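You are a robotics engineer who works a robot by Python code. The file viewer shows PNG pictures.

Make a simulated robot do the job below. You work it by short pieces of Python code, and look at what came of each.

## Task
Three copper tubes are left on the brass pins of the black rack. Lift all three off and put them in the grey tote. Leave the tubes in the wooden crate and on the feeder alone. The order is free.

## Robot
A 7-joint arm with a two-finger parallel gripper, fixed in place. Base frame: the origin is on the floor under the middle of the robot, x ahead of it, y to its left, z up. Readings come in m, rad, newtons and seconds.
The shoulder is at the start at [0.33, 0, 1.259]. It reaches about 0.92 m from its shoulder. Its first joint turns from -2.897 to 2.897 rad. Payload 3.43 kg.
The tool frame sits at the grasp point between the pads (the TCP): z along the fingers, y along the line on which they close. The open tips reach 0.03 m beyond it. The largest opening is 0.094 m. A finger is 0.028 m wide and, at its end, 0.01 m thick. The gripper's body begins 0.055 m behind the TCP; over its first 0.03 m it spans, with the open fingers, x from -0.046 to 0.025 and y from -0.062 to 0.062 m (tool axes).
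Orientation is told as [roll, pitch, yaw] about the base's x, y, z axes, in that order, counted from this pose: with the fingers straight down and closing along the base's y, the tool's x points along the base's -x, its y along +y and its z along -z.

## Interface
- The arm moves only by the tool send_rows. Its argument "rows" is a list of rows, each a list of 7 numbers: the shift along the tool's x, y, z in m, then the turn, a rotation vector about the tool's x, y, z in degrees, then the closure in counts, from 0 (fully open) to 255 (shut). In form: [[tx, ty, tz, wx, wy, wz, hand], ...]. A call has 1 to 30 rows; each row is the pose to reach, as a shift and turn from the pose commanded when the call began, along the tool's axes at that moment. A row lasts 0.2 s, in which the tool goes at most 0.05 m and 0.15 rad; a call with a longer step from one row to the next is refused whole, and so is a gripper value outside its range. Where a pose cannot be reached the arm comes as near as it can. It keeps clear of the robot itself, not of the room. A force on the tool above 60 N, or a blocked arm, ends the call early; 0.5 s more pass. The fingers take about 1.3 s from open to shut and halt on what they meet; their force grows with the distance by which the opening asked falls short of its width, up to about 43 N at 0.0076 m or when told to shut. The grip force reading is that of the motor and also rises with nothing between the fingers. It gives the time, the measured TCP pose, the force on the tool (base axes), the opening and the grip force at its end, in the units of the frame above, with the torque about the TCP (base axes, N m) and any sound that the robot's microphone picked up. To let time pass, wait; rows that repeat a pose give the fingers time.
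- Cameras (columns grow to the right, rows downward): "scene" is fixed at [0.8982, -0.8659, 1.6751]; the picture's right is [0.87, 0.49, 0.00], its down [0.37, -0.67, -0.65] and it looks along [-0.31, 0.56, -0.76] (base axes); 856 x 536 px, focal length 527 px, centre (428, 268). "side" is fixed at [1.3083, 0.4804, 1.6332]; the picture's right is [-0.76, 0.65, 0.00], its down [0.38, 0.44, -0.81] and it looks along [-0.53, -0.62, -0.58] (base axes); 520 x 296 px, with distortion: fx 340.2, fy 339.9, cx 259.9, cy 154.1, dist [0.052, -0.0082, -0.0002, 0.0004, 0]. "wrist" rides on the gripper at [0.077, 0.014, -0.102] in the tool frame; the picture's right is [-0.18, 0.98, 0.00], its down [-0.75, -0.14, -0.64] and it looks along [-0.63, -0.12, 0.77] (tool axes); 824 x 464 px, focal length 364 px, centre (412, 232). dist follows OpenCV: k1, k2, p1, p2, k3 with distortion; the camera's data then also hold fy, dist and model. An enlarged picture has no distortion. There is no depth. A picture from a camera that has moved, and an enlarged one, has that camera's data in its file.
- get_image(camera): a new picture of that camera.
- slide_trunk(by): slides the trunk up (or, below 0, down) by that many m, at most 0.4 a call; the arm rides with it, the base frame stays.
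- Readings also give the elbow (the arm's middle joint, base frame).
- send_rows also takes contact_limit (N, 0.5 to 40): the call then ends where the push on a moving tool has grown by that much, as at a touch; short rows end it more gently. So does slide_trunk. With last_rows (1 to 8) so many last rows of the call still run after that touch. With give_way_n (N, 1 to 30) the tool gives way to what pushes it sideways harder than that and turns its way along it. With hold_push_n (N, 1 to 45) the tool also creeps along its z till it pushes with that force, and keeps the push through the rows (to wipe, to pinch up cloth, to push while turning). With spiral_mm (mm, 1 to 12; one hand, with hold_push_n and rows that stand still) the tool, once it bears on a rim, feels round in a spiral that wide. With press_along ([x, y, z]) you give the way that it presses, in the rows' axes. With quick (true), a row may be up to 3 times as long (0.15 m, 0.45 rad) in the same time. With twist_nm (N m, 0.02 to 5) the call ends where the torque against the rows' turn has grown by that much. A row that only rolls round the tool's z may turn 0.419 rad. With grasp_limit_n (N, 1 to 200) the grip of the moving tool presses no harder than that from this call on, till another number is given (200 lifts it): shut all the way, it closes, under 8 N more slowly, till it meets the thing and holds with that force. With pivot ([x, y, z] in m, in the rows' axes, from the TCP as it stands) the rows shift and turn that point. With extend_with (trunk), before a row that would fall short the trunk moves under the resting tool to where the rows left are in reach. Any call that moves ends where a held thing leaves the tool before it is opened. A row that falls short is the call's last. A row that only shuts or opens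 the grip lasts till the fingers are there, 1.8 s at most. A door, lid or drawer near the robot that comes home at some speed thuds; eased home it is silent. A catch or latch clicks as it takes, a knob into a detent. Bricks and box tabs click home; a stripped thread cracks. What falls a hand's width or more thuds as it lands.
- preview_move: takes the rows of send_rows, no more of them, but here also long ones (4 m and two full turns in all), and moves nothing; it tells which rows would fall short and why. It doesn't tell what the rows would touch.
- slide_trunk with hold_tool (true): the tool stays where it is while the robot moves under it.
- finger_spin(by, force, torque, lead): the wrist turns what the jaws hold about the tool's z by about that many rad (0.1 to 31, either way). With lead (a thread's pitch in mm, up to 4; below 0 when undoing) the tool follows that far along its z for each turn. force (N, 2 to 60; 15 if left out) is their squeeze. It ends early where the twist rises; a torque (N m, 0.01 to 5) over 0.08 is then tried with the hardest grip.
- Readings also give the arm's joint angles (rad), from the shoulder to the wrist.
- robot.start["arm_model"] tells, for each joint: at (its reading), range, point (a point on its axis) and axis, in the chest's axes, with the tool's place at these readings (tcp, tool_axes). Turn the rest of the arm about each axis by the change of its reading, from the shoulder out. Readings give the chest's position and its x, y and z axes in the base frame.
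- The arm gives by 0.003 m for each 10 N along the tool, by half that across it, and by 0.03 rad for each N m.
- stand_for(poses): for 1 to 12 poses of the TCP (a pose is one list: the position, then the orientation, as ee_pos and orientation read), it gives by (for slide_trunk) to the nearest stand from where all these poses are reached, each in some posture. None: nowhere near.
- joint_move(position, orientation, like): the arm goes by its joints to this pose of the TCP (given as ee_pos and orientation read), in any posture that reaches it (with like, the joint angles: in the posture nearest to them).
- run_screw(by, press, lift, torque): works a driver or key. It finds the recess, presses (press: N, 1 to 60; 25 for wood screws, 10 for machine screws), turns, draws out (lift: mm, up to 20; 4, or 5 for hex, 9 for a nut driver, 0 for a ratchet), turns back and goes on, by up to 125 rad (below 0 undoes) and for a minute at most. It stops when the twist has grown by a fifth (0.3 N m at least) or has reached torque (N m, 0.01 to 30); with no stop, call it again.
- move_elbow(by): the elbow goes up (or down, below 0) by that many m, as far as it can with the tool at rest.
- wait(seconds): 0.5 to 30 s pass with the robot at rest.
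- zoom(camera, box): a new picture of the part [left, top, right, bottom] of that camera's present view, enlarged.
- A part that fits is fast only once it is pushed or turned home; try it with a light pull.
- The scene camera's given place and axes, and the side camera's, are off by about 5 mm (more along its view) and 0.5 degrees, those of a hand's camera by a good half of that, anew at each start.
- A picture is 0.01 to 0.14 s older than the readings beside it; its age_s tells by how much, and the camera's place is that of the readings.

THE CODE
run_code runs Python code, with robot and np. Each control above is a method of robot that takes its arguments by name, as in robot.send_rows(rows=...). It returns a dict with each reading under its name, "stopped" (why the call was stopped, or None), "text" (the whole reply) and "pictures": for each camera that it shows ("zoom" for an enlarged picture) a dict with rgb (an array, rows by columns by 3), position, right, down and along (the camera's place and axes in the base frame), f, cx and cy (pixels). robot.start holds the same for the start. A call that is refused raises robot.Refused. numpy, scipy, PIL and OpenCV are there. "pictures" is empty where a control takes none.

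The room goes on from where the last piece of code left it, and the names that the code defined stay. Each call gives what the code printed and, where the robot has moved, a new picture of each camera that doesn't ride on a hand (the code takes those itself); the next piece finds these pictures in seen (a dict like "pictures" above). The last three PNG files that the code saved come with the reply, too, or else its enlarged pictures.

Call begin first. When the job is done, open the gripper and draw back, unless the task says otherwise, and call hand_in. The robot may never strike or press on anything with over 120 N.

Request:
begin()

```text
The code runs in /workdir/runs/start0.
t: 0.0
ee_pos: [0.5058, -0.1167, 1.2344]
orientation: [0.0, -0.001, -0.001]
ft_force: [-0.9, 0.4, -0.5]
wrist_torque: [0.0, -0.02, -0.01]
width: 0.0936
finger_force: 0.1
joint angles: [-0.667, 1.888, 1.066, 2.396, -2.155, -1.653, -1.836]
elbow: [0.6244, 0.1885, 1.3922]
trunk travel left (down, up): [-0.454, 0.156]
chest position: [0.3297, 0.0003, 1.258]
chest axes: [[1.0, -0.0002, -0.0002], [0.0002, 1.0, 0.0], [0.0002, 0.0, 1.0]]
at 0 s; pictures: scene, side
```

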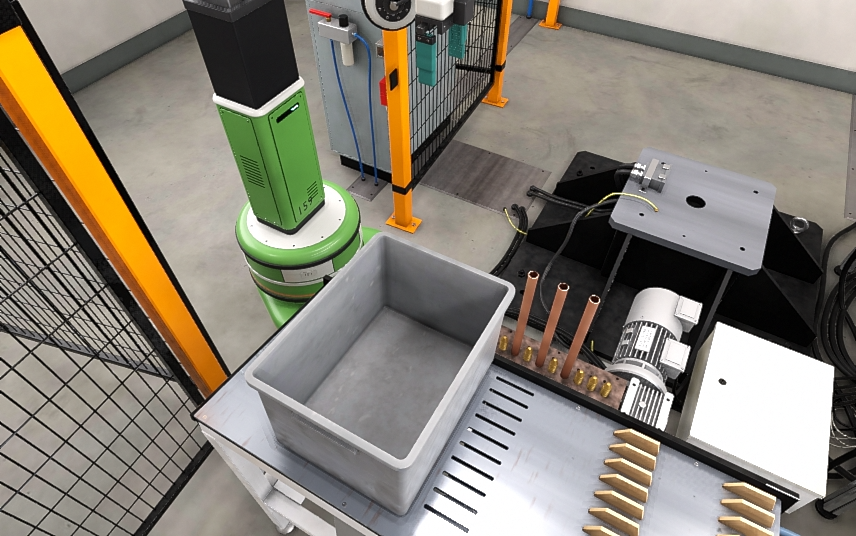

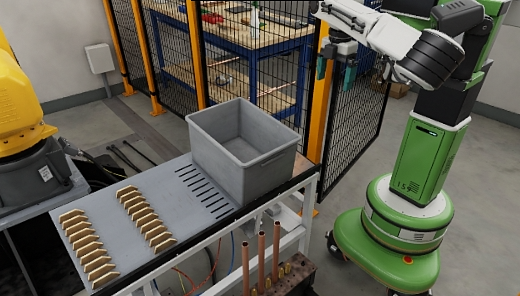

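```python
import numpy as np, json
from PIL import Image
print({k:v for k,v in robot.start.items() if k not in ('pictures','text')})
for c,p in robot.start['pictures'].items():
    print(c,{k:v for k,v in p.items() if k!='rgb'})
w=robot.get_image(camera='wrist')
print(w['text'])
p=w['pictures']['wrist']; print({k:v for k,v in p.items() if k!='rgb'})
Image.fromarray(p['rgb']).save('w0.png')
z=robot.zoom(camera='scene',box=[470,250,670,430]); Image.fromarray(z['pictures']['zoom']['rgb']).save('z0.png');print({k:v for k,v in z['pictures']['zoom'].items() if k!='rgb'})
z=robot.zoom(camera='side',box=[210,190,350,296]); Image.fromarray(z['pictures']['zoom']['rgb']).save('z1.png');print({k:v for k,v in z['pictures']['zoom'].items() if k!='rgb'})
```

```text
{'stopped': None, 't': 0.0, 'ee_pos': [0.5058, -0.1167, 1.2344], 'orientation': [0.0, -0.001, -0.001], 'ft_force': [-0.9, 0.4, -0.5], 'wrist_torque': [0.0, -0.02, -0.01], 'width': 0.0936, 'finger_force': 0.1, 'joint angles': [-0.667, 1.888, 1.066, 2.396, -2.155, -1.653, -1.836], 'elbow': [0.6244, 0.1885, 1.3922], 'trunk travel left (down, up)': [-0.454, 0.156], 'chest position': [0.3297, 0.0003, 1.258], 'chest axes': [[1.0, -0.0002, -0.0002], [0.0002, 1.0, 0.0], [0.0002, 0.0, 1.0]], 'arm_model': {'at': [-0.66584, 1.88845, 1.06552, 2.39669, -2.15478, -1.65335, -1.83696], 'range': [[-2.86234, 2.86234], [-1.15192, 2.16421], [-2.56563, 2.56563], [0.03491, 2.56563], [-2.86234, 2.86234], [-2.00713, 2.00713], [-3.00197, 3.00197]], 'point': [[-0.0002, -0.0001, 0.1003], [-0.0002, -0.0001, 0.0003], [0.0829, 0.0653, 0.035], [0.2927, 0.1883, 0.1334], [0.2956, 0.0805, 0.1627], [0.1744, -0.1175, 0.181], [0.1744, -0.1174, 0.111]], 'axis': [[0.0002, 0.0, -1.0], [0.6178, -0.7864, 0.0001], [0.747, 0.5868, 0.3124], [0.514, -0.2118, -0.8312],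 [-0.2633, -0.9612, 0.082], [-0.9645, 0.2642, -0.0005], [0.0006, 0.0002, -1.0]], 'slides': [False, False, False, False, False, False, False], 'tcp': [0.1745, -0.1174, -0.024], 'tool_axes': [[-1.0, 0.0012, -0.0006], [0.0012, 1.0, 0.0002], [0.0006, 0.0002, -1.0]]}}
scene {'position': array([ 0.8982, -0.8659,  1.6751]), 'right': array([0.8731, 0.4875, 0.    ]), 'down': array([ 0.3721, -0.6665, -0.646 ]), 'along': array([-0.3149,  0.564 , -0.7634]), 'f': 527.1, 'cx': 428.0, 'cy': 268.0, 'age_s': 0.042}
wrist {'position': array([ 0.4276, -0.1044,  1.3358]), 'right': array([1.855e-01, 9.826e-01, 5.000e-04]), 'down': array([ 0.7524, -0.1425,  0.6431]), 'along': array([ 0.632 , -0.1189, -0.7659]), 'f': 364.0, 'cx': 412.0, 'cy': 232.0, 'age_s': 0.043}
side {'position': array([1.3083, 0.4804, 1.6332]), 'right': array([-0.7612,  0.6485,  0.    ]), 'down': array([ 0.3779,  0.4436, -0.8126]), 'along': array([-0.527 , -0.6186, -0.5828]), 'f': 340.2, 'cx': 259.9, 'cy': 154.1, 'fy': 339.9, 'dist': array([ 0.052 , -0.0082, -0.0002,  0.0004,  0.    ]), 'model': 'radial', 'age_s': 0.095}
taken
{'position': array([ 0.4276, -0.1044,  1.3358]), 'right': array([1.855e-01, 9.826e-01, 5.000e-04]), 'down': array([ 0.7524, -0.1425,  0.6431]), 'along': array([ 0.632 , -0.1189, -0.7659]), 'f': 364.0, 'cx': 412.0, 'cy': 232.0, 'age_s': 0.043}
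{'position': array([ 0.8982, -0.8659,  1.6751]), 'right': array([0.8731, 0.4875, 0.    ]), 'down': array([ 0.3721, -0.6665, -0.646 ]), 'along': array([-0.3149,  0.564 , -0.7634]), 'f': 1569.5, 'cx': 5.2, 'cy': 53.6, 'age_s': 0.042}
{'position': array([1.3083, 0.4804, 1.6332]), 'right': array([-0.7612,  0.6485,  0.    ]), 'down': array([ 0.3779,  0.4436, -0.8126]), 'along': array([-0.527 , -0.6186, -0.5828]), 'f': 956.7, 'cx': 203.9, 'cy': -100.7, 'age_s': 0.095}
at 0 s; pictures: w0.png, z0.png, z1.png
```

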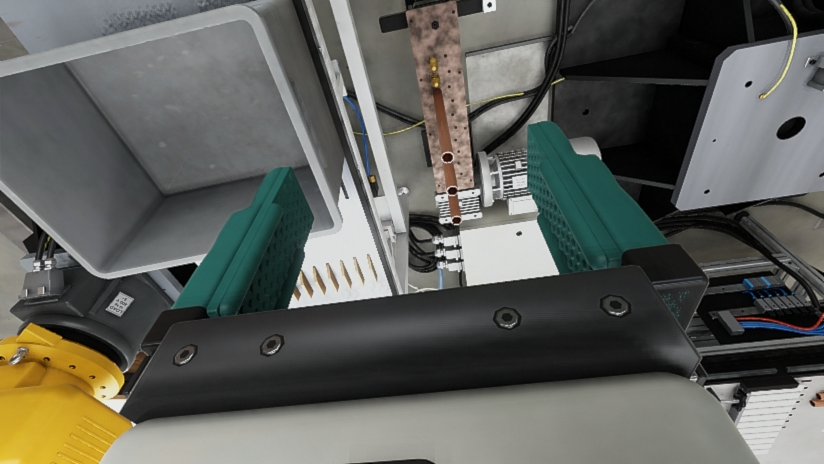

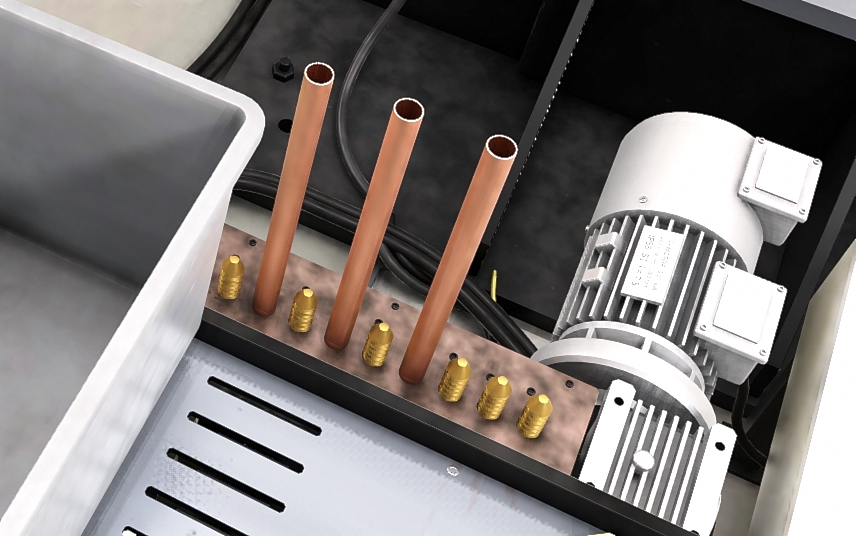

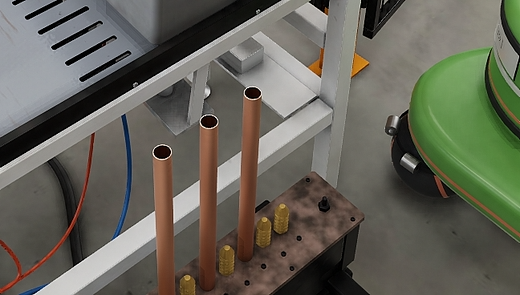

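```python
import cv2
def cam(p): return {k:v for k,v in p.items() if k!='rgb'}
def ray(c,u,v):
    if 'dist' in c:
        K=np.array([[c['f'],0,c['cx']],[0,c.get('fy',c['f']),c['cy']],[0,0,1]])
        x,y=cv2.undistortPoints(np.array([[[u,v]]],float),K,np.array(c['dist'])).ravel()
    else:
        x=(u-c['cx'])/c['f'];y=(v-c['cy'])/c['f']
    d=np.array(c['along'])+x*np.array(c['right'])+y*np.array(c['down'])
    return np.array(c['position']),d/np.linalg.norm(d)
def tri(*obs):
    A=np.zeros((3,3));b=np.zeros(3);rs=[]
    for c,u,v in obs:
        o,d=ray(c,u,v);M=np.eye(3)-np.outer(d,d);A+=M;b+=M@o;rs.append((o,M))
    P=np.linalg.solve(A,b)
    return P.round(4),[round(float(np.linalg.norm(M@(P-o))),4) for o,M in rs]
def onz(c,u,v,z):
    o,d=ray(c,u,v);return (o+d*(z-o[2])/d[2]).round(4)
def proj(c,P):
    d=np.array(P)-np.array(c['position']);z=d@np.array(c['along'])
    return np.array([c['cx']+c['f']*(d@np.array(c['right']))/z,c['cy']+c['f']*(d@np.array(c['down']))/z])
SC=cam(robot.start['pictures']['scene']);SD=cam(robot.start['pictures']['side']);W0=cam(p)
Z0=dict(SC,f=1569.5,cx=5.2,cy=53.6)
z=robot.zoom(camera='scene',box=[470,250,670,430]);Z0=cam(z['pictures']['zoom'])
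z=robot.zoom(camera='side',box=[210,190,350,296]);Z1=cam(z['pictures']['zoom'])
print(Z0,Z1)
for a,b,c in [((319,73),(253,93),(447,157)),((408,109),(209,122),(452,190)),((501,147),(162,152),(456,220))]:
    print(tri((Z0,*a),(Z1,*b),(W0,*c)), tri((Z0,*a),(Z1,*b)),tri((Z0,*a),(W0,*c)))
print('bottom1',tri((Z0,265,308),(Z1,247,254)))
print('bottom2',tri((Z0,337,341),(Z1,207,284)))
# tote corners
for a,b in [((381,232),(301,134)),((515,286),(243,167)),((404,468),(185,117)),((245,376),(241,97))]:
    print(tri((SC,*a),(SD,*b)))
```

```text
{'position': array([ 0.8982, -0.8659,  1.6751]), 'right': array([0.8731, 0.4875, 0.    ]), 'down': array([ 0.3721, -0.6665, -0.646 ]), 'along': array([-0.3149,  0.564 , -0.7634]), 'f': 1569.5, 'cx': 5.2, 'cy': 53.6, 'age_s': 0.042} {'position': array([1.3083, 0.4804, 1.6332]), 'right': array([-0.7612,  0.6485,  0.    ]), 'down': array([ 0.3779,  0.4436, -0.8126]), 'along': array([-0.527 , -0.6186, -0.5828]), 'f': 956.7, 'cx': 203.9, 'cy': -100.7, 'age_s': 0.095}
(array([ 0.7396, -0.0979,  0.7664]), [0.0017, 0.003, 0.0037]) (array([ 0.7386, -0.0954,  0.7648]), [0.0007, 0.0007]) (array([ 0.7389, -0.101 ,  0.7714]), [0.0005, 0.0005])
(array([ 0.8096, -0.0977,  0.7661]), [0.0016, 0.0026, 0.0032]) (array([ 0.8089, -0.0955,  0.7646]), [0.0007, 0.0007]) (array([ 0.8086, -0.1005,  0.7705]), [0.0004, 0.0004])
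(array([ 0.8802, -0.0984,  0.7671]), [0.0012, 0.0028, 0.0033]) (array([ 0.8793, -0.0963,  0.7652]), [0.0003, 0.0003]) (array([ 0.8791, -0.1012,  0.7712]), [0.0001, 0.0001])
bottom1 (array([ 0.7387, -0.0969,  0.4328]), [0.0021, 0.0021])
bottom2 (array([ 0.8103, -0.0979,  0.4328]), [0.0003, 0.0003])
(array([ 0.4585, -0.2721,  0.9222]), [0.0018, 0.0018])
(array([ 0.7475, -0.2642,  0.9128]), [0.0028, 0.0028])
(array([ 0.7438, -0.6556,  0.9393]), [0.0014, 0.0014])
(array([ 0.4541, -0.6541,  0.9387]), [0.0011, 0.0011])
at 0 s; pictures: 005_zoom.png, 006_zoom.png
```

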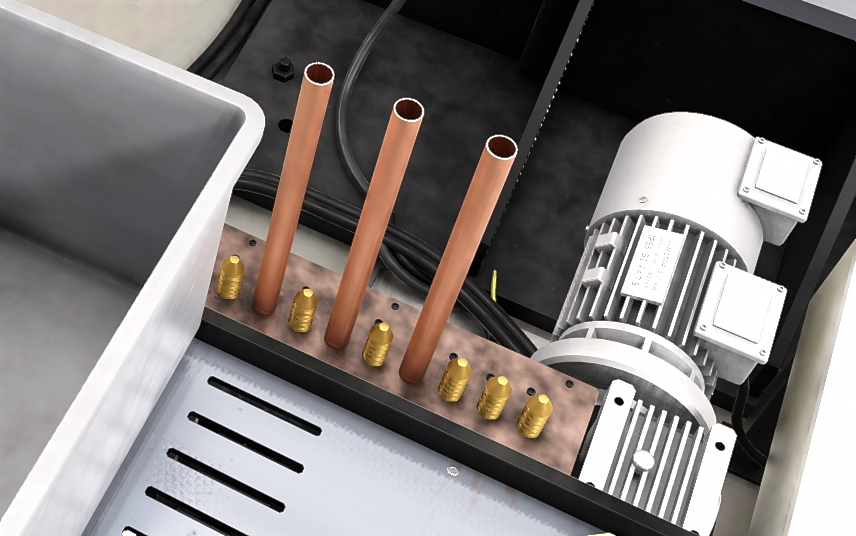

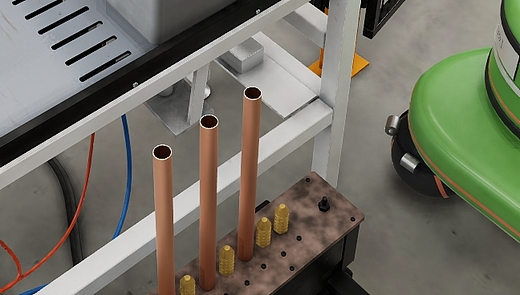

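```python
from scipy.spatial.transform import Rotation as Rot
R0=np.diag([-1.,1,-1])
def o2R(o): return Rot.from_euler('xyz',o).as_matrix()@R0
def R2o(R): return Rot.from_matrix(R@R0.T).as_euler('xyz')
last=robot.start; HAND=0
def show(r):
    print({k:r[k] for k in ('stopped','t','ee_pos','orientation','ft_force','wrist_torque','width','finger_force','joint angles','elbow','chest position') if k in r})
def mkrows(P,R=None,hand=None,step=0.03,astep=0.09,hold=1,frm=None):
    P0,Rc=frm if frm is not None else (np.array(last['ee_pos']),o2R(last['orientation']))
    if R is None:R=Rc
    if hand is None: hand=HAND
    d=Rc.T@(np.array(P)-P0); w=Rot.from_matrix(Rc.T@R).as_rotvec()
    n=int(max(1,np.ceil(max(np.linalg.norm(d)/step,np.linalg.norm(w)/astep)*1.3)))
    n=min(n,30-hold)
    ts=np.arange(1,n+1)/n
    s=0.5*ts+0.5*(3*ts**2-2*ts**3)
    rows=[[*(d*t),*np.degrees(w*t),hand] for t in s]
    rows+= [rows[-1]]*hold
    return [[float(x) for x in r] for r in rows]
def go(P,R=None,hand=None,step=0.03,astep=0.09,hold=1,**kw):
    global last,HAND
    rows=mkrows(P,R,hand,step,astep,hold)
    if hand is not None:HAND=hand
    last=robot.send_rows(rows=rows,**kw); show(last); return last
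def prev(P,R=None,**kw):
    r=robot.preview_move(rows=mkrows(P,R,**kw)); print(r['text']); return r
def wpic(name):
    p=robot.get_image(camera='wrist')['pictures']['wrist']; Image.fromarray(p['rgb']).save(name+'.png'); return cam(p),p['rgb']
AM=robot.start['arm_model']
def fk(q):
    R=np.eye(3);t=np.zeros(3);pts=[]
    for i in range(7):
        pt=np.array(AM['point'][i]);ax=np.array(AM['axis'][i]);ax=ax/np.linalg.norm(ax)
        pts.append(R@pt+t)
        Ri=Rot.from_rotvec(ax*(q[i]-AM['at'][i])).as_matrix()
        t=t+R@(pt-Ri@pt);R=R@Ri
    return R@np.array(AM['tcp'])+t,R@np.array(AM['tool_axes']).T,np.array(pts)
print(fk(last['joint angles']))
print(fk([0]*7))
print('plate',tri((SC,615,225),(W0,718,50)),tri((SC,757,272),(W0,672,208)))
print('floor corner',onz(SC,386,306,0.7),onz(SC,386,306,0.72),onz(SC,386,306,0.74))
Rt=o2R([0,0,0])
prev([0.52,-0.40,1.2344],Rt)
```

```text
(array([ 0.17472874, -0.11734887, -0.02398072]), array([[-1.00000074e+00,  2.94554566e-04, -4.85022234e-04],
       [ 2.94606787e-04,  1.00000063e+00, -3.54403816e-04],
       [ 4.84678173e-04, -3.55266899e-04, -1.00000002e+00]]), array([[-2.00000000e-04, -1.00000000e-04,  1.00300000e-01],
       [-1.99999987e-04, -1.00023200e-04,  3.00000000e-04],
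       [ 8.28363425e-02,  6.54059871e-02,  3.49523944e-02],
       [ 2.92537565e-01,  1.88672853e-01,  1.33228927e-01],
       [ 2.95663499e-01,  8.08865770e-02,  1.62556171e-01],
       [ 1.74851304e-01, -1.17335159e-01,  1.81019294e-01],
       [ 1.74775192e-01, -1.17274046e-01,  1.11019290e-01]]))
(array([-1.75257410e-04, -6.47044196e-02, -9.04626427e-01]), array([[-1.00000088e+00,  4.87659921e-05,  2.05165536e-04],
       [ 4.86177562e-05,  1.00000073e+00, -1.36785154e-04],
       [-2.05412332e-04, -1.37495225e-04, -1.00000017e+00]]), array([[-2.00000000e-04, -1.00000000e-04,  1.00300000e-01],
       [-1.95727964e-04, -8.76456017e-05,  3.00000854e-04],
       [-2.56330029e-04,  2.87680396e-06, -1.10996217e-01],
       [ 3.73494979e-02, -1.89600899e-06, -3.70637126e-01],
       [-1.68254852e-04,  2.48544630e-05, -4.75899453e-01],
       [-1.64495819e-04, -6.45861759e-02, -6.99626396e-01],
       [-2.21985829e-04, -6.46589755e-02, -7.69626406e-01]]))
plate (array([0.8246, 0.6415, 0.3092]), [0.0106, 0.0106]) (array([1.298 , 0.6171, 0.3536]), [0.0013, 0.0013])
floor corner [ 0.4676 -0.2915  0.7   ] [ 0.4765 -0.3033  0.72  ] [ 0.4853 -0.3151  0.74  ]
every row is in reach
at 0 s; pictures: scene, side
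```

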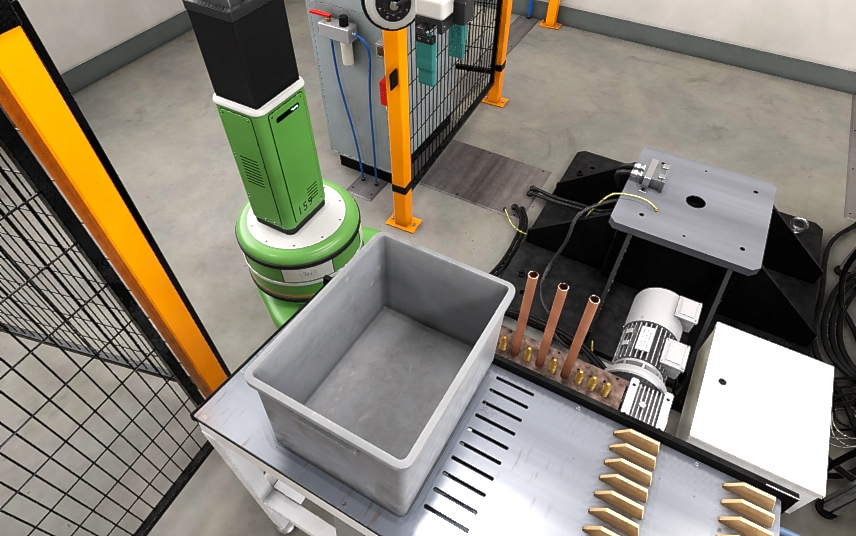

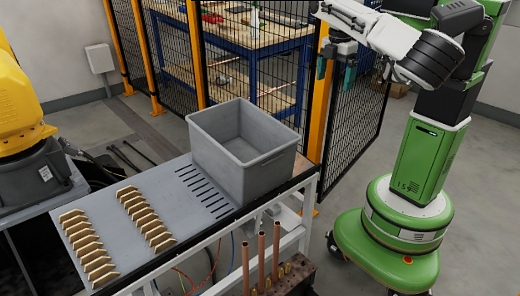

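```python
go([0.52,-0.42,1.2344],Rt)
W1,im=wpic('w1');print(W1)
```

```text
{'stopped': None, 't': 3.4, 'ee_pos': [0.5181, -0.4205, 1.233], 'orientation': [0.002, -0.001, -0.001], 'ft_force': [-0.4, -0.1, -0.4], 'wrist_torque': [0.04, 0.04, 0.01], 'width': 0.0936, 'finger_force': 0.1, 'joint angles': [0.253, 1.937, 1.457, 1.614, -1.944, -1.662, -1.904], 'elbow': [0.6544, -0.1218, 1.3967], 'chest position': [0.3297, 0.0002, 1.2577]}
{'position': array([ 0.4417, -0.4082,  1.3352]), 'right': array([0.1863, 0.9825, 0.0018]), 'down': array([ 0.7533, -0.144 ,  0.6417]), 'along': array([ 0.6307, -0.1182, -0.7669]), 'f': 364.0, 'cx': 412.0, 'cy': 232.0, 'age_s': 0.046}
at 3 s; pictures: scene, side, w1.png
```

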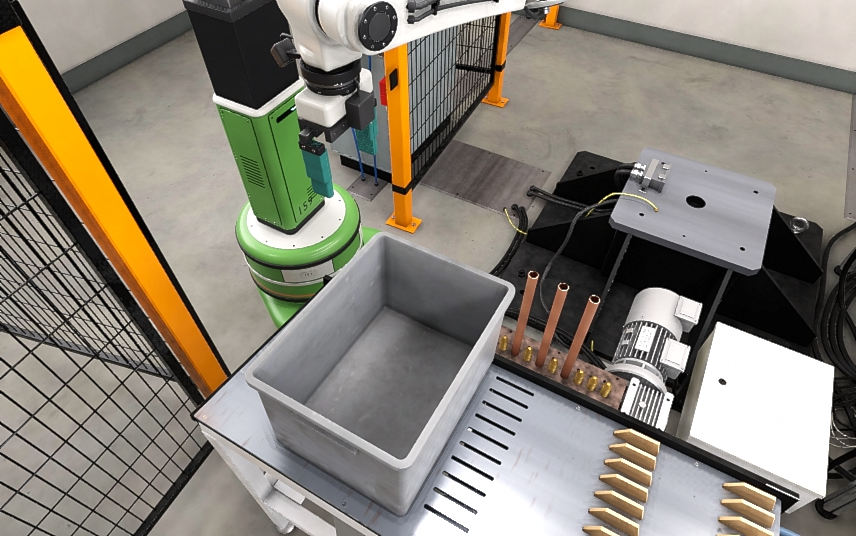

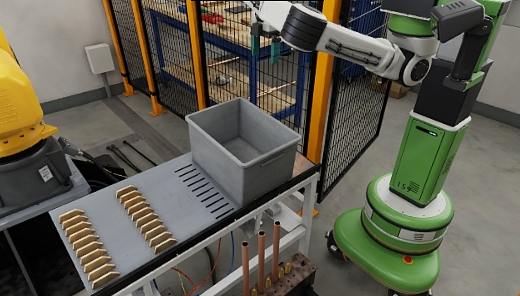

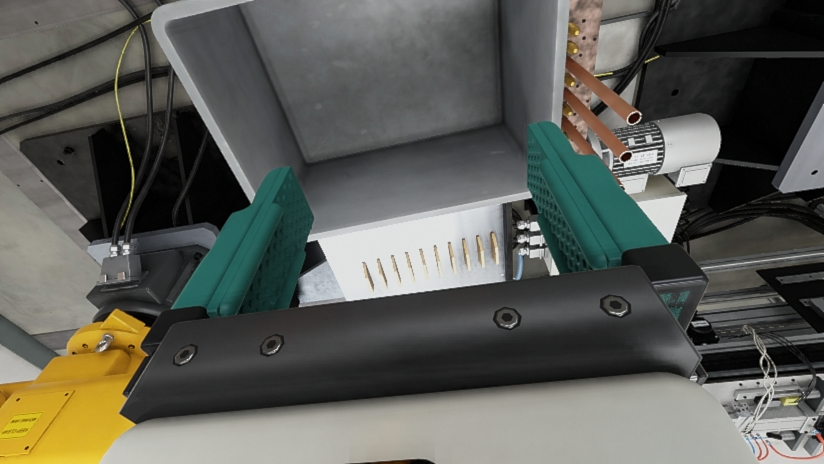

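```python
print(tri((W0,165,194),(W1,306,164)))
print(tri((W0,66,62),(W1,238,5)))
for zf in (0.70,0.71,0.72):
    print(zf,onz(W1,306,164,zf),onz(W1,502,122,zf),onz(SC,386,306,zf),onz(W0,66,62,zf))
print('rim',tri((W0,103,276),(SC,404,466)),tri((W0,338,228),(SC,514,287)),tri((W0,256,8),(SC,381,233)),tri((W1,155,14),(SC,247,376)))
print('tubes',tri((W0,447,157),(W1,634,118)),tri((W0,452,190),(W1,626,157)))
def Rfrom(zaxis,xaxis):
    z=np.array(zaxis,float);z/=np.linalg.norm(z);x=np.array(xaxis,float);x-=z*(x@z);x/=np.linalg.norm(x)
    return np.column_stack([x,np.cross(z,x),z])
z=robot.zoom(camera='scene',box=[230,210,540,530]); Z2=cam(z['pictures']['zoom']);Image.fromarray(z['pictures']['zoom']['rgb']).save('z2.png')
z=robot.zoom(camera='side',box=[170,80,340,240]); Z3=cam(z['pictures']['zoom']);Image.fromarray(z['pictures']['zoom']['rgb']).save('z3.png')
z=robot.zoom(camera='side',box=[290,0,520,296]); Z4=cam(z['pictures']['zoom']);Image.fromarray(z['pictures']['zoom']['rgb']).save('z4.png')
```

```text
(array([ 0.7395, -0.6663,  0.7284]), [0.0002, 0.0002])
(array([ 0.4831, -0.6672,  0.7274]), [0.004, 0.004])
0.7 [ 0.7536 -0.6784  0.7   ] [ 0.7388 -0.2969  0.7   ] [ 0.4676 -0.2915  0.7   ] [ 0.4898 -0.6923  0.7   ]
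0.71 [ 0.7487 -0.6741  0.71  ] [ 0.7341 -0.2987  0.71  ] [ 0.4721 -0.2974  0.71  ] [ 0.4888 -0.6831  0.71  ]
0.72 [ 0.7438 -0.6699  0.72  ] [ 0.7294 -0.3004  0.72  ] [ 0.4765 -0.3033  0.72  ] [ 0.4878 -0.6738  0.72  ]
rim (array([ 0.7448, -0.6537,  0.947 ]), [0.0025, 0.0025]) (array([ 0.7443, -0.2737,  0.9208]), [0.0021, 0.0021]) (array([ 0.4588, -0.2692,  0.9145]), [0.0014, 0.0014]) (array([ 0.4584, -0.654 ,  0.9443]), [0.0005, 0.0005])
tubes (array([ 0.7384, -0.1013,  0.7713]), [0.0001, 0.0001]) (array([ 0.8091, -0.1007,  0.7702]), [0.0006, 0.0006])
at 3 s; pictures: z2.png, z3.png, z4.png
```

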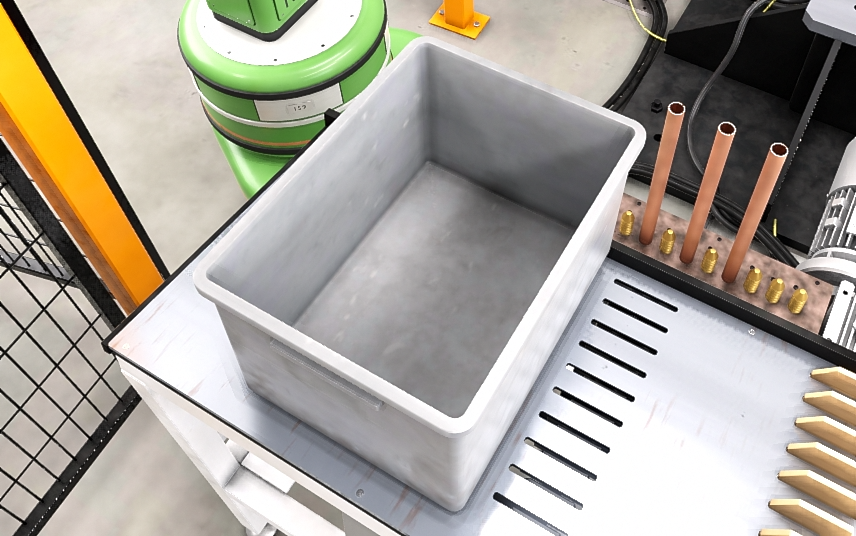

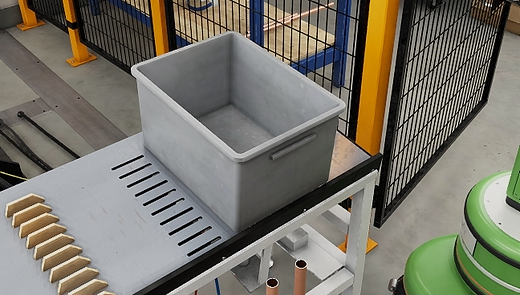

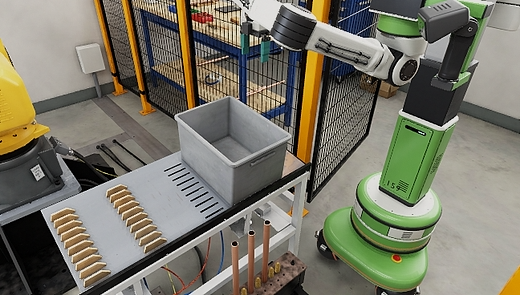

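```python
def Rside(a,tilt=0):
    a=np.radians(a);t=np.radians(tilt)
    return Rfrom([np.cos(a)*np.cos(t),np.sin(a)*np.cos(t),-np.sin(t)],[-np.cos(a)*np.sin(t),-np.sin(a)*np.sin(t),-np.cos(t)])
T=[np.array([0.739,-0.099]),np.array([0.809,-0.099]),np.array([0.8795,-0.0995])]
Rtote=Rfrom([0,-np.sin(np.radians(4)),-np.cos(np.radians(4))],[0,1,0])
print(R2o(Rtote))
for a in (-30,-45,-60,-90):
    poses=[[*t,0.605,*R2o(Rside(a))] for t in T]+[[*t,0.70,*R2o(Rside(a))] for t in T]
    r=robot.stand_for(poses=[[float(x) for x in q] for q in poses]);print(a,r['text'])
r=robot.stand_for(poses=[[0.6,-0.48,0.73,*map(float,R2o(Rtote))],[0.6,-0.46,1.05,*map(float,R2o(Rtote))]]);print(r['text'])
# table edge
print('edge',tri((Z2,856,357),(Z3,130,290)), tri((Z2,333,112),(Z3,380,157)))
def prevpath(poses):
    P0,Rc=np.array(last['ee_pos']),o2R(last['orientation'])
    rows=[[float(x) for x in (*(Rc.T@(np.array(P)-P0)),*np.degrees(Rot.from_matrix(Rc.T@R).as_rotvec()),HAND)] for P,R in poses]
    r=robot.preview_move(rows=rows);print(r['text']);return r
r=prevpath([([0.66,-0.05,1.1],Rside(-45,90)),([0.70,-0.05,0.95],Rside(-45,45)),([0.67,-0.03,0.85],Rside(-45,0)),([0.67,-0.03,0.605],Rside(-45,0)),([0.739,-0.099,0.605],Rside(-45,0))])
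print(r.keys())
```

```text
[ 0.         -0.06981317 -1.57079633]
solution.py:74: UserWarning: Gimbal lock detected. Setting third angle to zero since it is not possible to uniquely determine all angles.
-30 by: -0.2
-45 by: -0.3
-60 by: -0.3
-90 by: -0.4
by: -0.2
edge (array([ 1.0211, -0.2914,  0.72  ]), [0.0257, 0.0257]) (array([ 0.2972, -0.2803,  0.688 ]), [0.0028, 0.0028])
every row is in reach
dict_keys(['stopped', 'text', 'every row is in reach', 'pictures'])
at 3 s; pictures: scene, side
```

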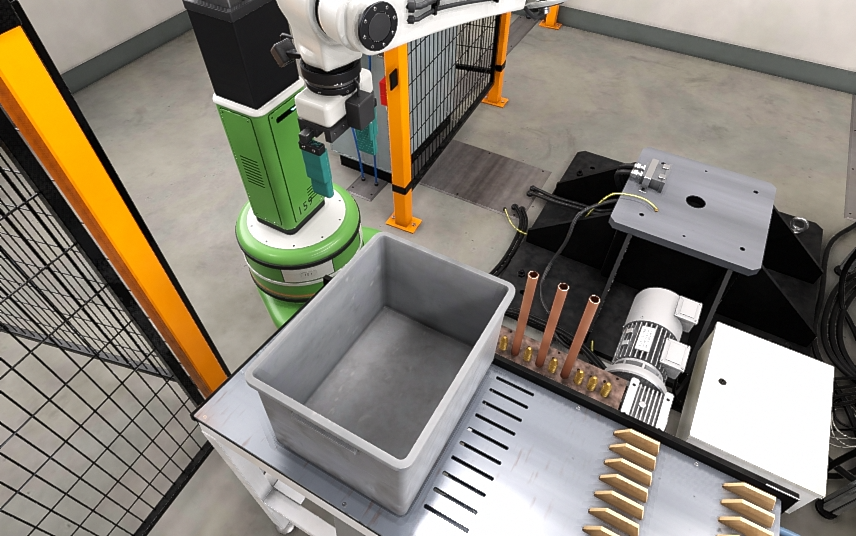

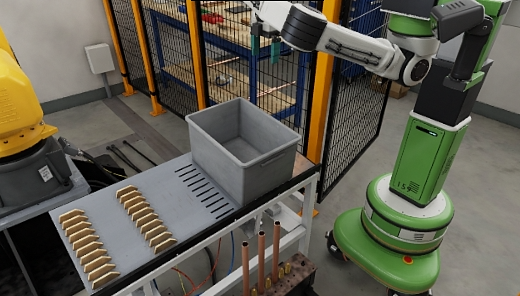

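```python
import warnings;warnings.filterwarnings('ignore')
go([0.60,-0.46,1.20],Rtote)
W2,im=wpic('w2')
go([0.60,-0.33,1.20],Rfrom([0,0.45,-0.89],[0,1,0]))
W3,im=wpic('w3')
```

```text
{'stopped': None, 't': 8.5, 'ee_pos': [0.6005, -0.4593, 1.2007], 'orientation': [-0.002, -0.069, -1.571], 'ft_force': [-0.1, 0.5, -0.2], 'wrist_torque': [-0.01, -0.01, 0.03], 'width': 0.0936, 'finger_force': 0.0, 'joint angles': [0.265, 1.759, 1.396, 1.405, -1.724, -1.702, -0.131], 'elbow': [0.6721, -0.1319, 1.3335], 'chest position': [0.3297, 0.0002, 1.2581]}
{'stopped': None, 't': 10.4, 'ee_pos': [0.601, -0.3303, 1.2003], 'orientation': [-0.003, 0.461, -1.57], 'ft_force': [0.3, 0.2, -0.7], 'wrist_torque': [0.0, -0.01, -0.01], 'width': 0.0936, 'finger_force': 0.0, 'joint angles': [0.176, 1.932, 1.648, 1.529, -1.991, -1.972, -0.12], 'elbow': [0.6658, -0.0996, 1.3846], 'chest position': [0.33, -0.0002, 1.2568]}
at 10 s; pictures: scene, side, w2.png, w3.png
```

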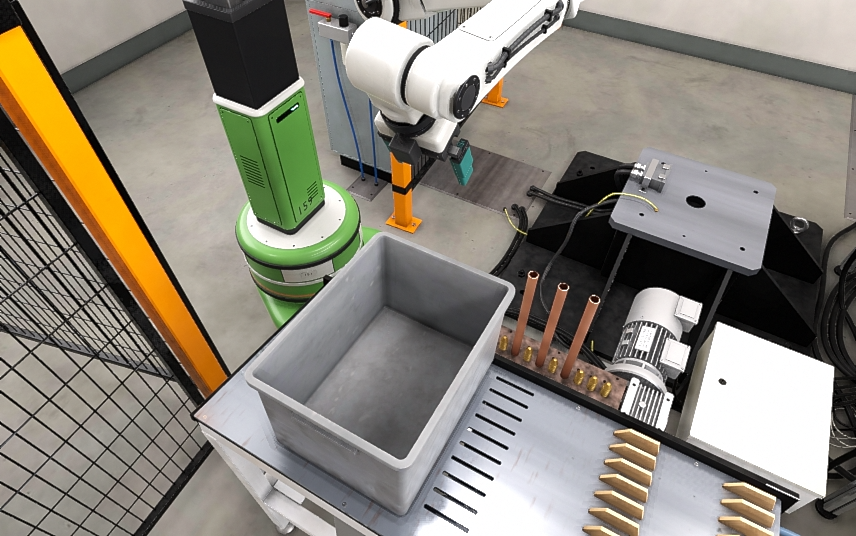

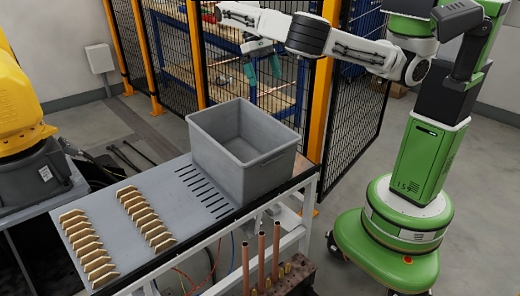

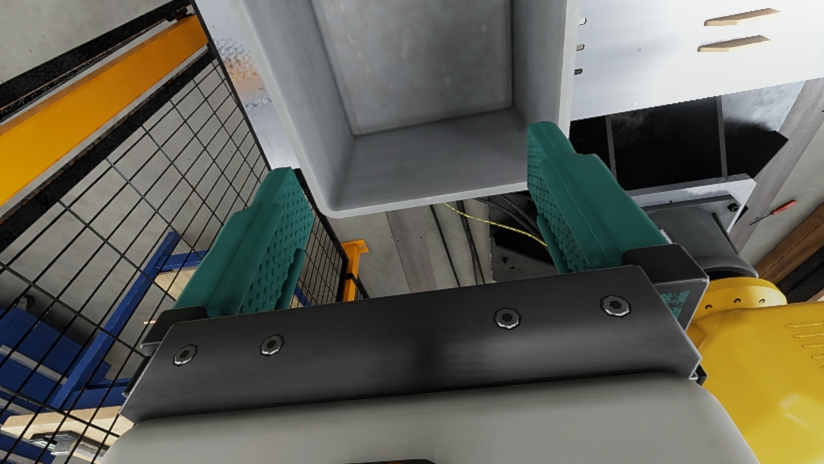

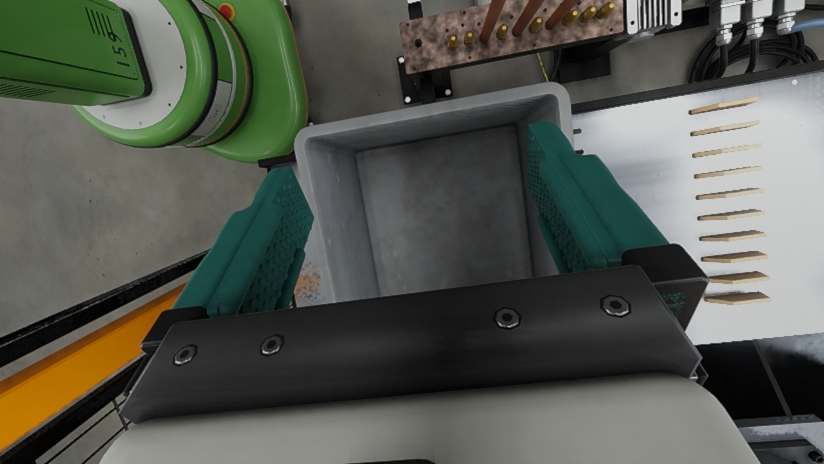

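```python
print('+x-y',tri((W0,165,194),(W1,306,164),(W2,513,106)))
print('-x-y',tri((W1,238,5),(W2,353,136)))
print('+x+y',tri((W1,502,122),(W3,517,123)))
print('-x+y',tri((SC,386,306),(W3,355,152)))
print('rim outer -x-y',tri((W1,151,12),(W2,327,218)),' -x+y',tri((W3,295,130),(SC,379,231)),'+x+y',tri((W3,568,85),(SC,516,286)))
tcp,Rr,pts=fk(last['joint angles']);ch=np.array(last['chest position']);print(tcp+ch,pts+ch)
print('disc',tri((SC,466,96),(SD,221,13)))
print([proj(SC,q+ch).round() for q in pts])
z=robot.zoom(camera='scene',box=[320,0,600,200]); Z5=cam(z['pictures']['zoom']);Image.fromarray(z['pictures']['zoom']['rgb']).save('z5.png')
z=robot.zoom(camera='side',box=[190,0,370,110]); Z6=cam(z['pictures']['zoom']);Image.fromarray(z['pictures']['zoom']['rgb']).save('z6.png')
```

```text
+x-y (array([ 0.7358, -0.6632,  0.7337]), [0.0018, 0.0013, 0.0021])
-x-y (array([ 0.4759, -0.6462,  0.7746]), [0.0011, 0.0011])
+x+y (array([ 0.7341, -0.2989,  0.7102]), [0.0003, 0.0003])
-x+y (array([ 0.4703, -0.3   ,  0.7133]), [0.0032, 0.0032])
rim outer -x-y (array([ 0.4564, -0.656 ,  0.9503]), [0.0025, 0.0025])  -x+y (array([ 0.4535, -0.2693,  0.9175]), [0.0006, 0.0006]) +x+y (array([ 0.7474, -0.2733,  0.9253]), [0.0021, 0.0021])
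[ 0.60014966 -0.33087446  1.19998547] [[ 3.29800000e-01 -3.00000000e-04  1.35710000e+00]
 [ 3.29806678e-01 -2.85082600e-04  1.25710000e+00]
 [ 4.32350137e-01 -1.84279265e-02  1.29637514e+00]
 [ 6.65924573e-01 -9.80262853e-02  1.38545198e+00]
 [ 6.89195020e-01 -2.07077446e-01  1.39280525e+00]
 [ 6.00674775e-01 -4.22264928e-01  1.38348624e+00]
 [ 6.00468987e-01 -3.91006127e-01  1.32085354e+00]]
disc (array([ 0.6944, -0.4218,  1.3758]), [0.0014, 0.0014])
[array([385., -70.]), array([388.,  -9.]), array([432., -17.]), array([552., -30.]), array([540.,  -2.]), array([388.,  65.]), array([404., 102.])]
at 10 s; pictures: z5.png, z6.png
```

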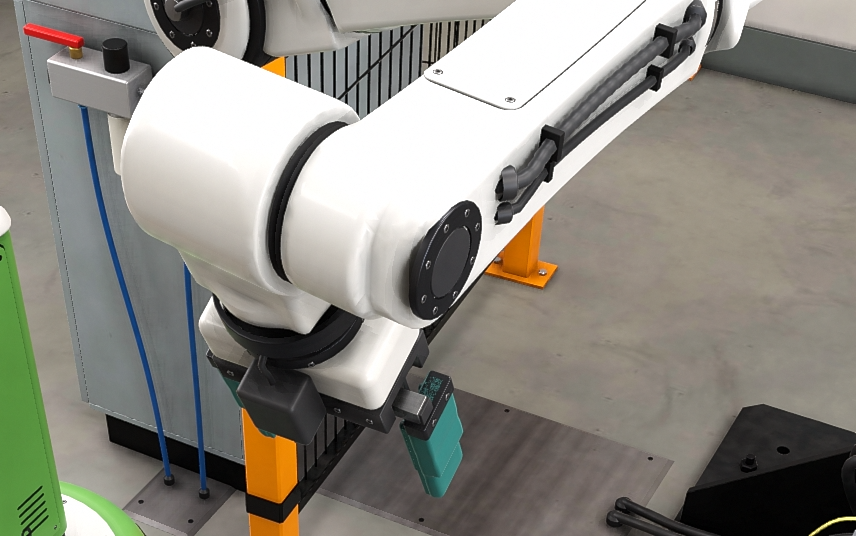

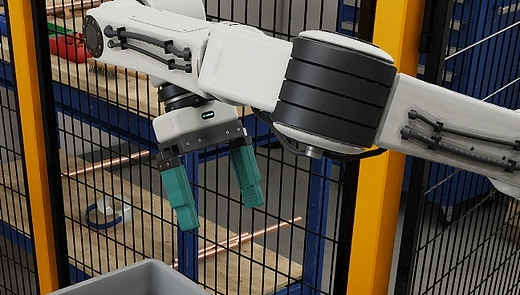

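```python
go([0.66,-0.05,1.17],Rside(-45,80))
r=prev([0.68,-0.02,1.10],Rside(-45,0))
if r.get('every row is in reach') is not None or 'every row' in r['text']:
    go([0.68,-0.02,1.10],Rside(-45,0))
print(o2R(last['orientation']).round(3),fk(last['joint angles'])[1].round(3))
```

```text
{'stopped': None, 't': 13.1, 'ee_pos': [0.6468, -0.1172, 1.1773], 'orientation': [0.054, -0.03, -0.972], 'ft_force': [0.5, 0.0, -0.3], 'wrist_torque': [0.0, 0.02, 0.01], 'width': 0.0936, 'finger_force': 0.0, 'joint angles': [-0.737, 1.836, 1.358, 2.14, -1.847, -1.599, -0.464], 'elbow': [0.6182, 0.2152, 1.3632], 'chest position': [0.33, -0.0007, 1.2594]}
every row is in reach
{'stopped': None, 't': 18.9, 'ee_pos': [0.6783, -0.0182, 1.1004], 'orientation': [-0.672, -1.567, -0.109], 'ft_force': [-0.1, -0.7, 0.2], 'wrist_torque': [-0.01, 0.03, -0.04], 'width': 0.0936, 'finger_force': 0.2, 'joint angles': [-2.236, 0.508, 1.977, 2.332, -1.611, -0.846, 0.894], 'elbow': [0.2549, 0.1529, 0.9266], 'chest position': [0.33, 0.0002, 1.2585]}
[[-0.004  0.704  0.71 ]
 [ 0.     0.71  -0.704]
 [-1.    -0.002 -0.003]] [[-0.006  0.702  0.712]
 [-0.001  0.712 -0.702]
 [-1.    -0.004 -0.004]]
at 19 s; pictures: scene, side
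```

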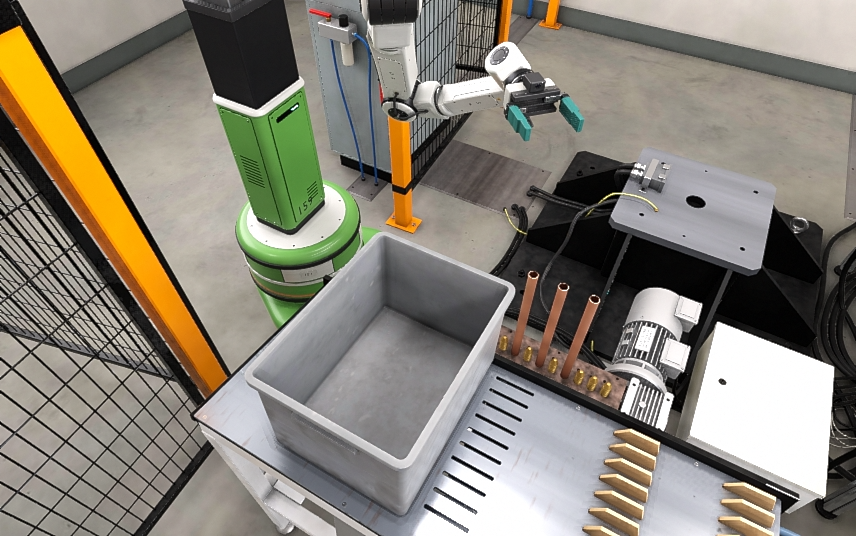

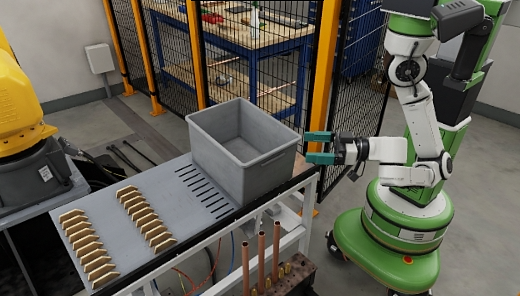

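```python
def go(P,R=None,hand=None,step=0.03,astep=0.09,hold=1,**kw):
    global last,HAND
    rows=mkrows(P,R,hand,step,astep,hold)
    if hand is not None:HAND=hand
    last=robot.send_rows(rows=rows,**kw); show(last)
    extra=[k for k in last if k not in robot.start]
    e=np.linalg.norm(np.array(last['ee_pos'])-P)
    if extra or e>0.005 or last['stopped']: print('!! err',round(e,4),{k:last[k] for k in extra}); 
    return last
def trunk(by,**kw):
    global last
    last=robot.slide_trunk(by=by,**kw);show(last);print(last.get('trunk travel left (down, up)'));return last
trunk(-0.25)
a=-45;d=np.array([np.cos(np.radians(a)),np.sin(np.radians(a)),0])
P1=np.array([*T[0],0.605])
prevpath([(P1-0.11*d+[0,0,0.12],Rside(a)),(P1-0.11*d,Rside(a)),(P1-0.012*d,Rside(a)),(P1-0.012*d+[0,0,0.1],Rside(a))])
go(P1-0.11*d+[0,0,0.12],Rside(a),hand=70)
W4,im=wpic('w4')
```

```text
{'stopped': None, 't': 22.4, 'ee_pos': [0.6794, -0.0181, 0.8506], 'orientation': [-0.602, -1.565, -0.179], 'ft_force': [0.0, -0.2, 0.2], 'wrist_torque': [-0.02, -0.01, 0.0], 'width': 0.0936, 'finger_force': 0.2, 'joint angles': [-2.248, 0.503, 1.988, 2.328, -1.611, -0.853, 0.904], 'elbow': [0.2525, 0.1527, 0.6803], 'chest position': [0.3293, 0.0009, 1.0116]}
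[-0.204, 0.406]
would fall short: row 2, 3 (row 2: joint 3 at its end (1 is at the shoulder); short by 0.058 m and 0.0 rad; another posture of the arm reaches the last pose; with extend_with the robot looks for a place from which the rows are in reach)
{'stopped': None, 't': 24.0, 'ee_pos': [0.6594, -0.0213, 0.7239], 'orientation': [-0.739, -1.565, -0.041], 'ft_force': [-0.5, 0.5, 0.5], 'wrist_torque': [0.0, 0.0, -0.02], 'width': 0.0682, 'finger_force': 0.0, 'joint angles': [-2.496, 0.642, 2.477, 2.11, -1.937, -0.693, 1.553], 'elbow': [0.1831, 0.1396, 0.6937], 'chest position': [0.3309, 0.0001, 1.0083]}
!! err 0.0021 {"joints allow a turn about the tool's z of": [1.396, -5.411]}
at 24 s; pictures: scene, side, w4.png
```

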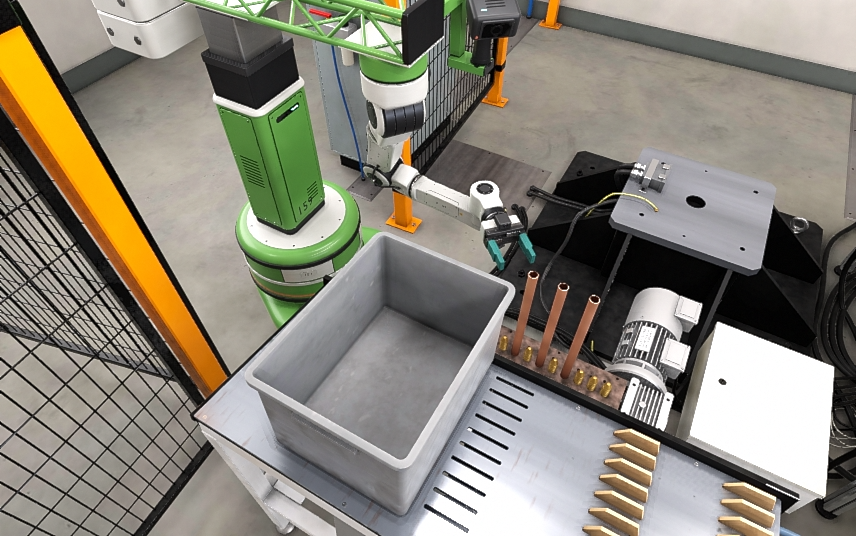

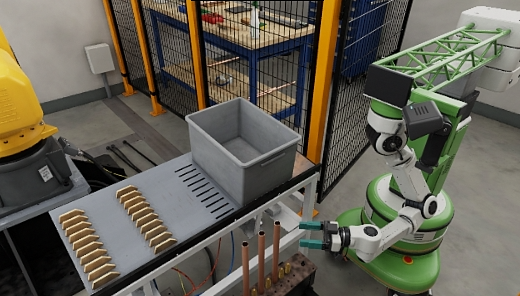

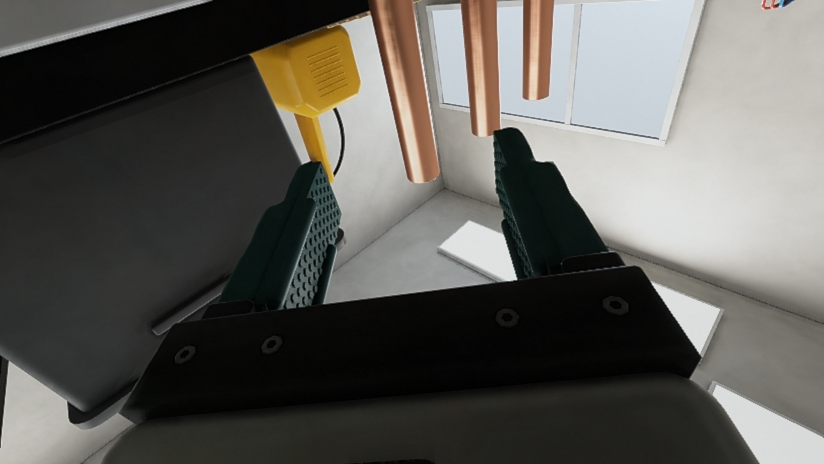

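```python
for t in T: print([proj(W4,[*t,zz]).round(1) for zz in (0.66,0.70,0.768)])
trunk(-0.12)
W5,im5=wpic('w5')
for t in T: print([proj(W5,[*t,zz]).round(1) for zz in (0.56,0.6,0.66,0.70,0.768)])
prevpath([(P1-0.012*d,Rside(a)),(P1-0.012*d+[0,0,0.1],Rside(a))])
from PIL import ImageDraw
def overlay(c,im,lines,name,scale=2):
    I=Image.fromarray(im).resize((im.shape[1]*scale,im.shape[0]*scale),Image.LANCZOS);D=ImageDraw.Draw(I)
    for A,B in lines:
        D.line([tuple(proj(c,A)*scale),tuple(proj(c,B)*scale)],fill=(0,255,0),width=1)
    I.save(name+'.png')
overlay(W5,im5,[([*t,0.5],[*t,0.768]) for t in T],'w5')
```

```text
[array([392.1, -33.7]), array([408.1,  56.6]), array([427.6, 166.5])]
[array([482. , -60.3]), array([485.8,  20. ]), array([490.8, 122.5])]
[array([546.8, -79.6]), array([543.9,  -7.6]), array([540.2,  87.6])]
{'stopped': None, 't': 26.0, 'ee_pos': [0.6601, -0.0221, 0.6045], 'orientation': [-0.589, -1.565, -0.194], 'ft_force': [0.0, -0.4, -0.3], 'wrist_torque': [0.01, 0.02, 0.01], 'width': 0.0682, 'finger_force': 0.1, 'joint angles': [-2.489, 0.648, 2.475, 2.112, -1.937, -0.688, 1.552], 'elbow': [0.184, 0.1371, 0.5737], 'chest position': [0.3297, 0.0, 0.8898]}
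[-0.084, 0.526]
[array([400.8,  13.8]), array([414.7,  92.8]), array([430.3, 181.1]), array([438.3, 226.3]), array([449. , 286.7])]
[array([484. , -18.3]), array([487.4,  53.4]), array([491.4, 136.7]), array([493.5, 180.8]), array([496.4, 241.1])]
[array([545.2, -42. ]), array([542.6,  23.2]), array([539.5, 101.3]), array([537.8, 143.7]), array([535.5, 202.9])]
every row is in reach
at 26 s; pictures: scene, side, w5.png
```

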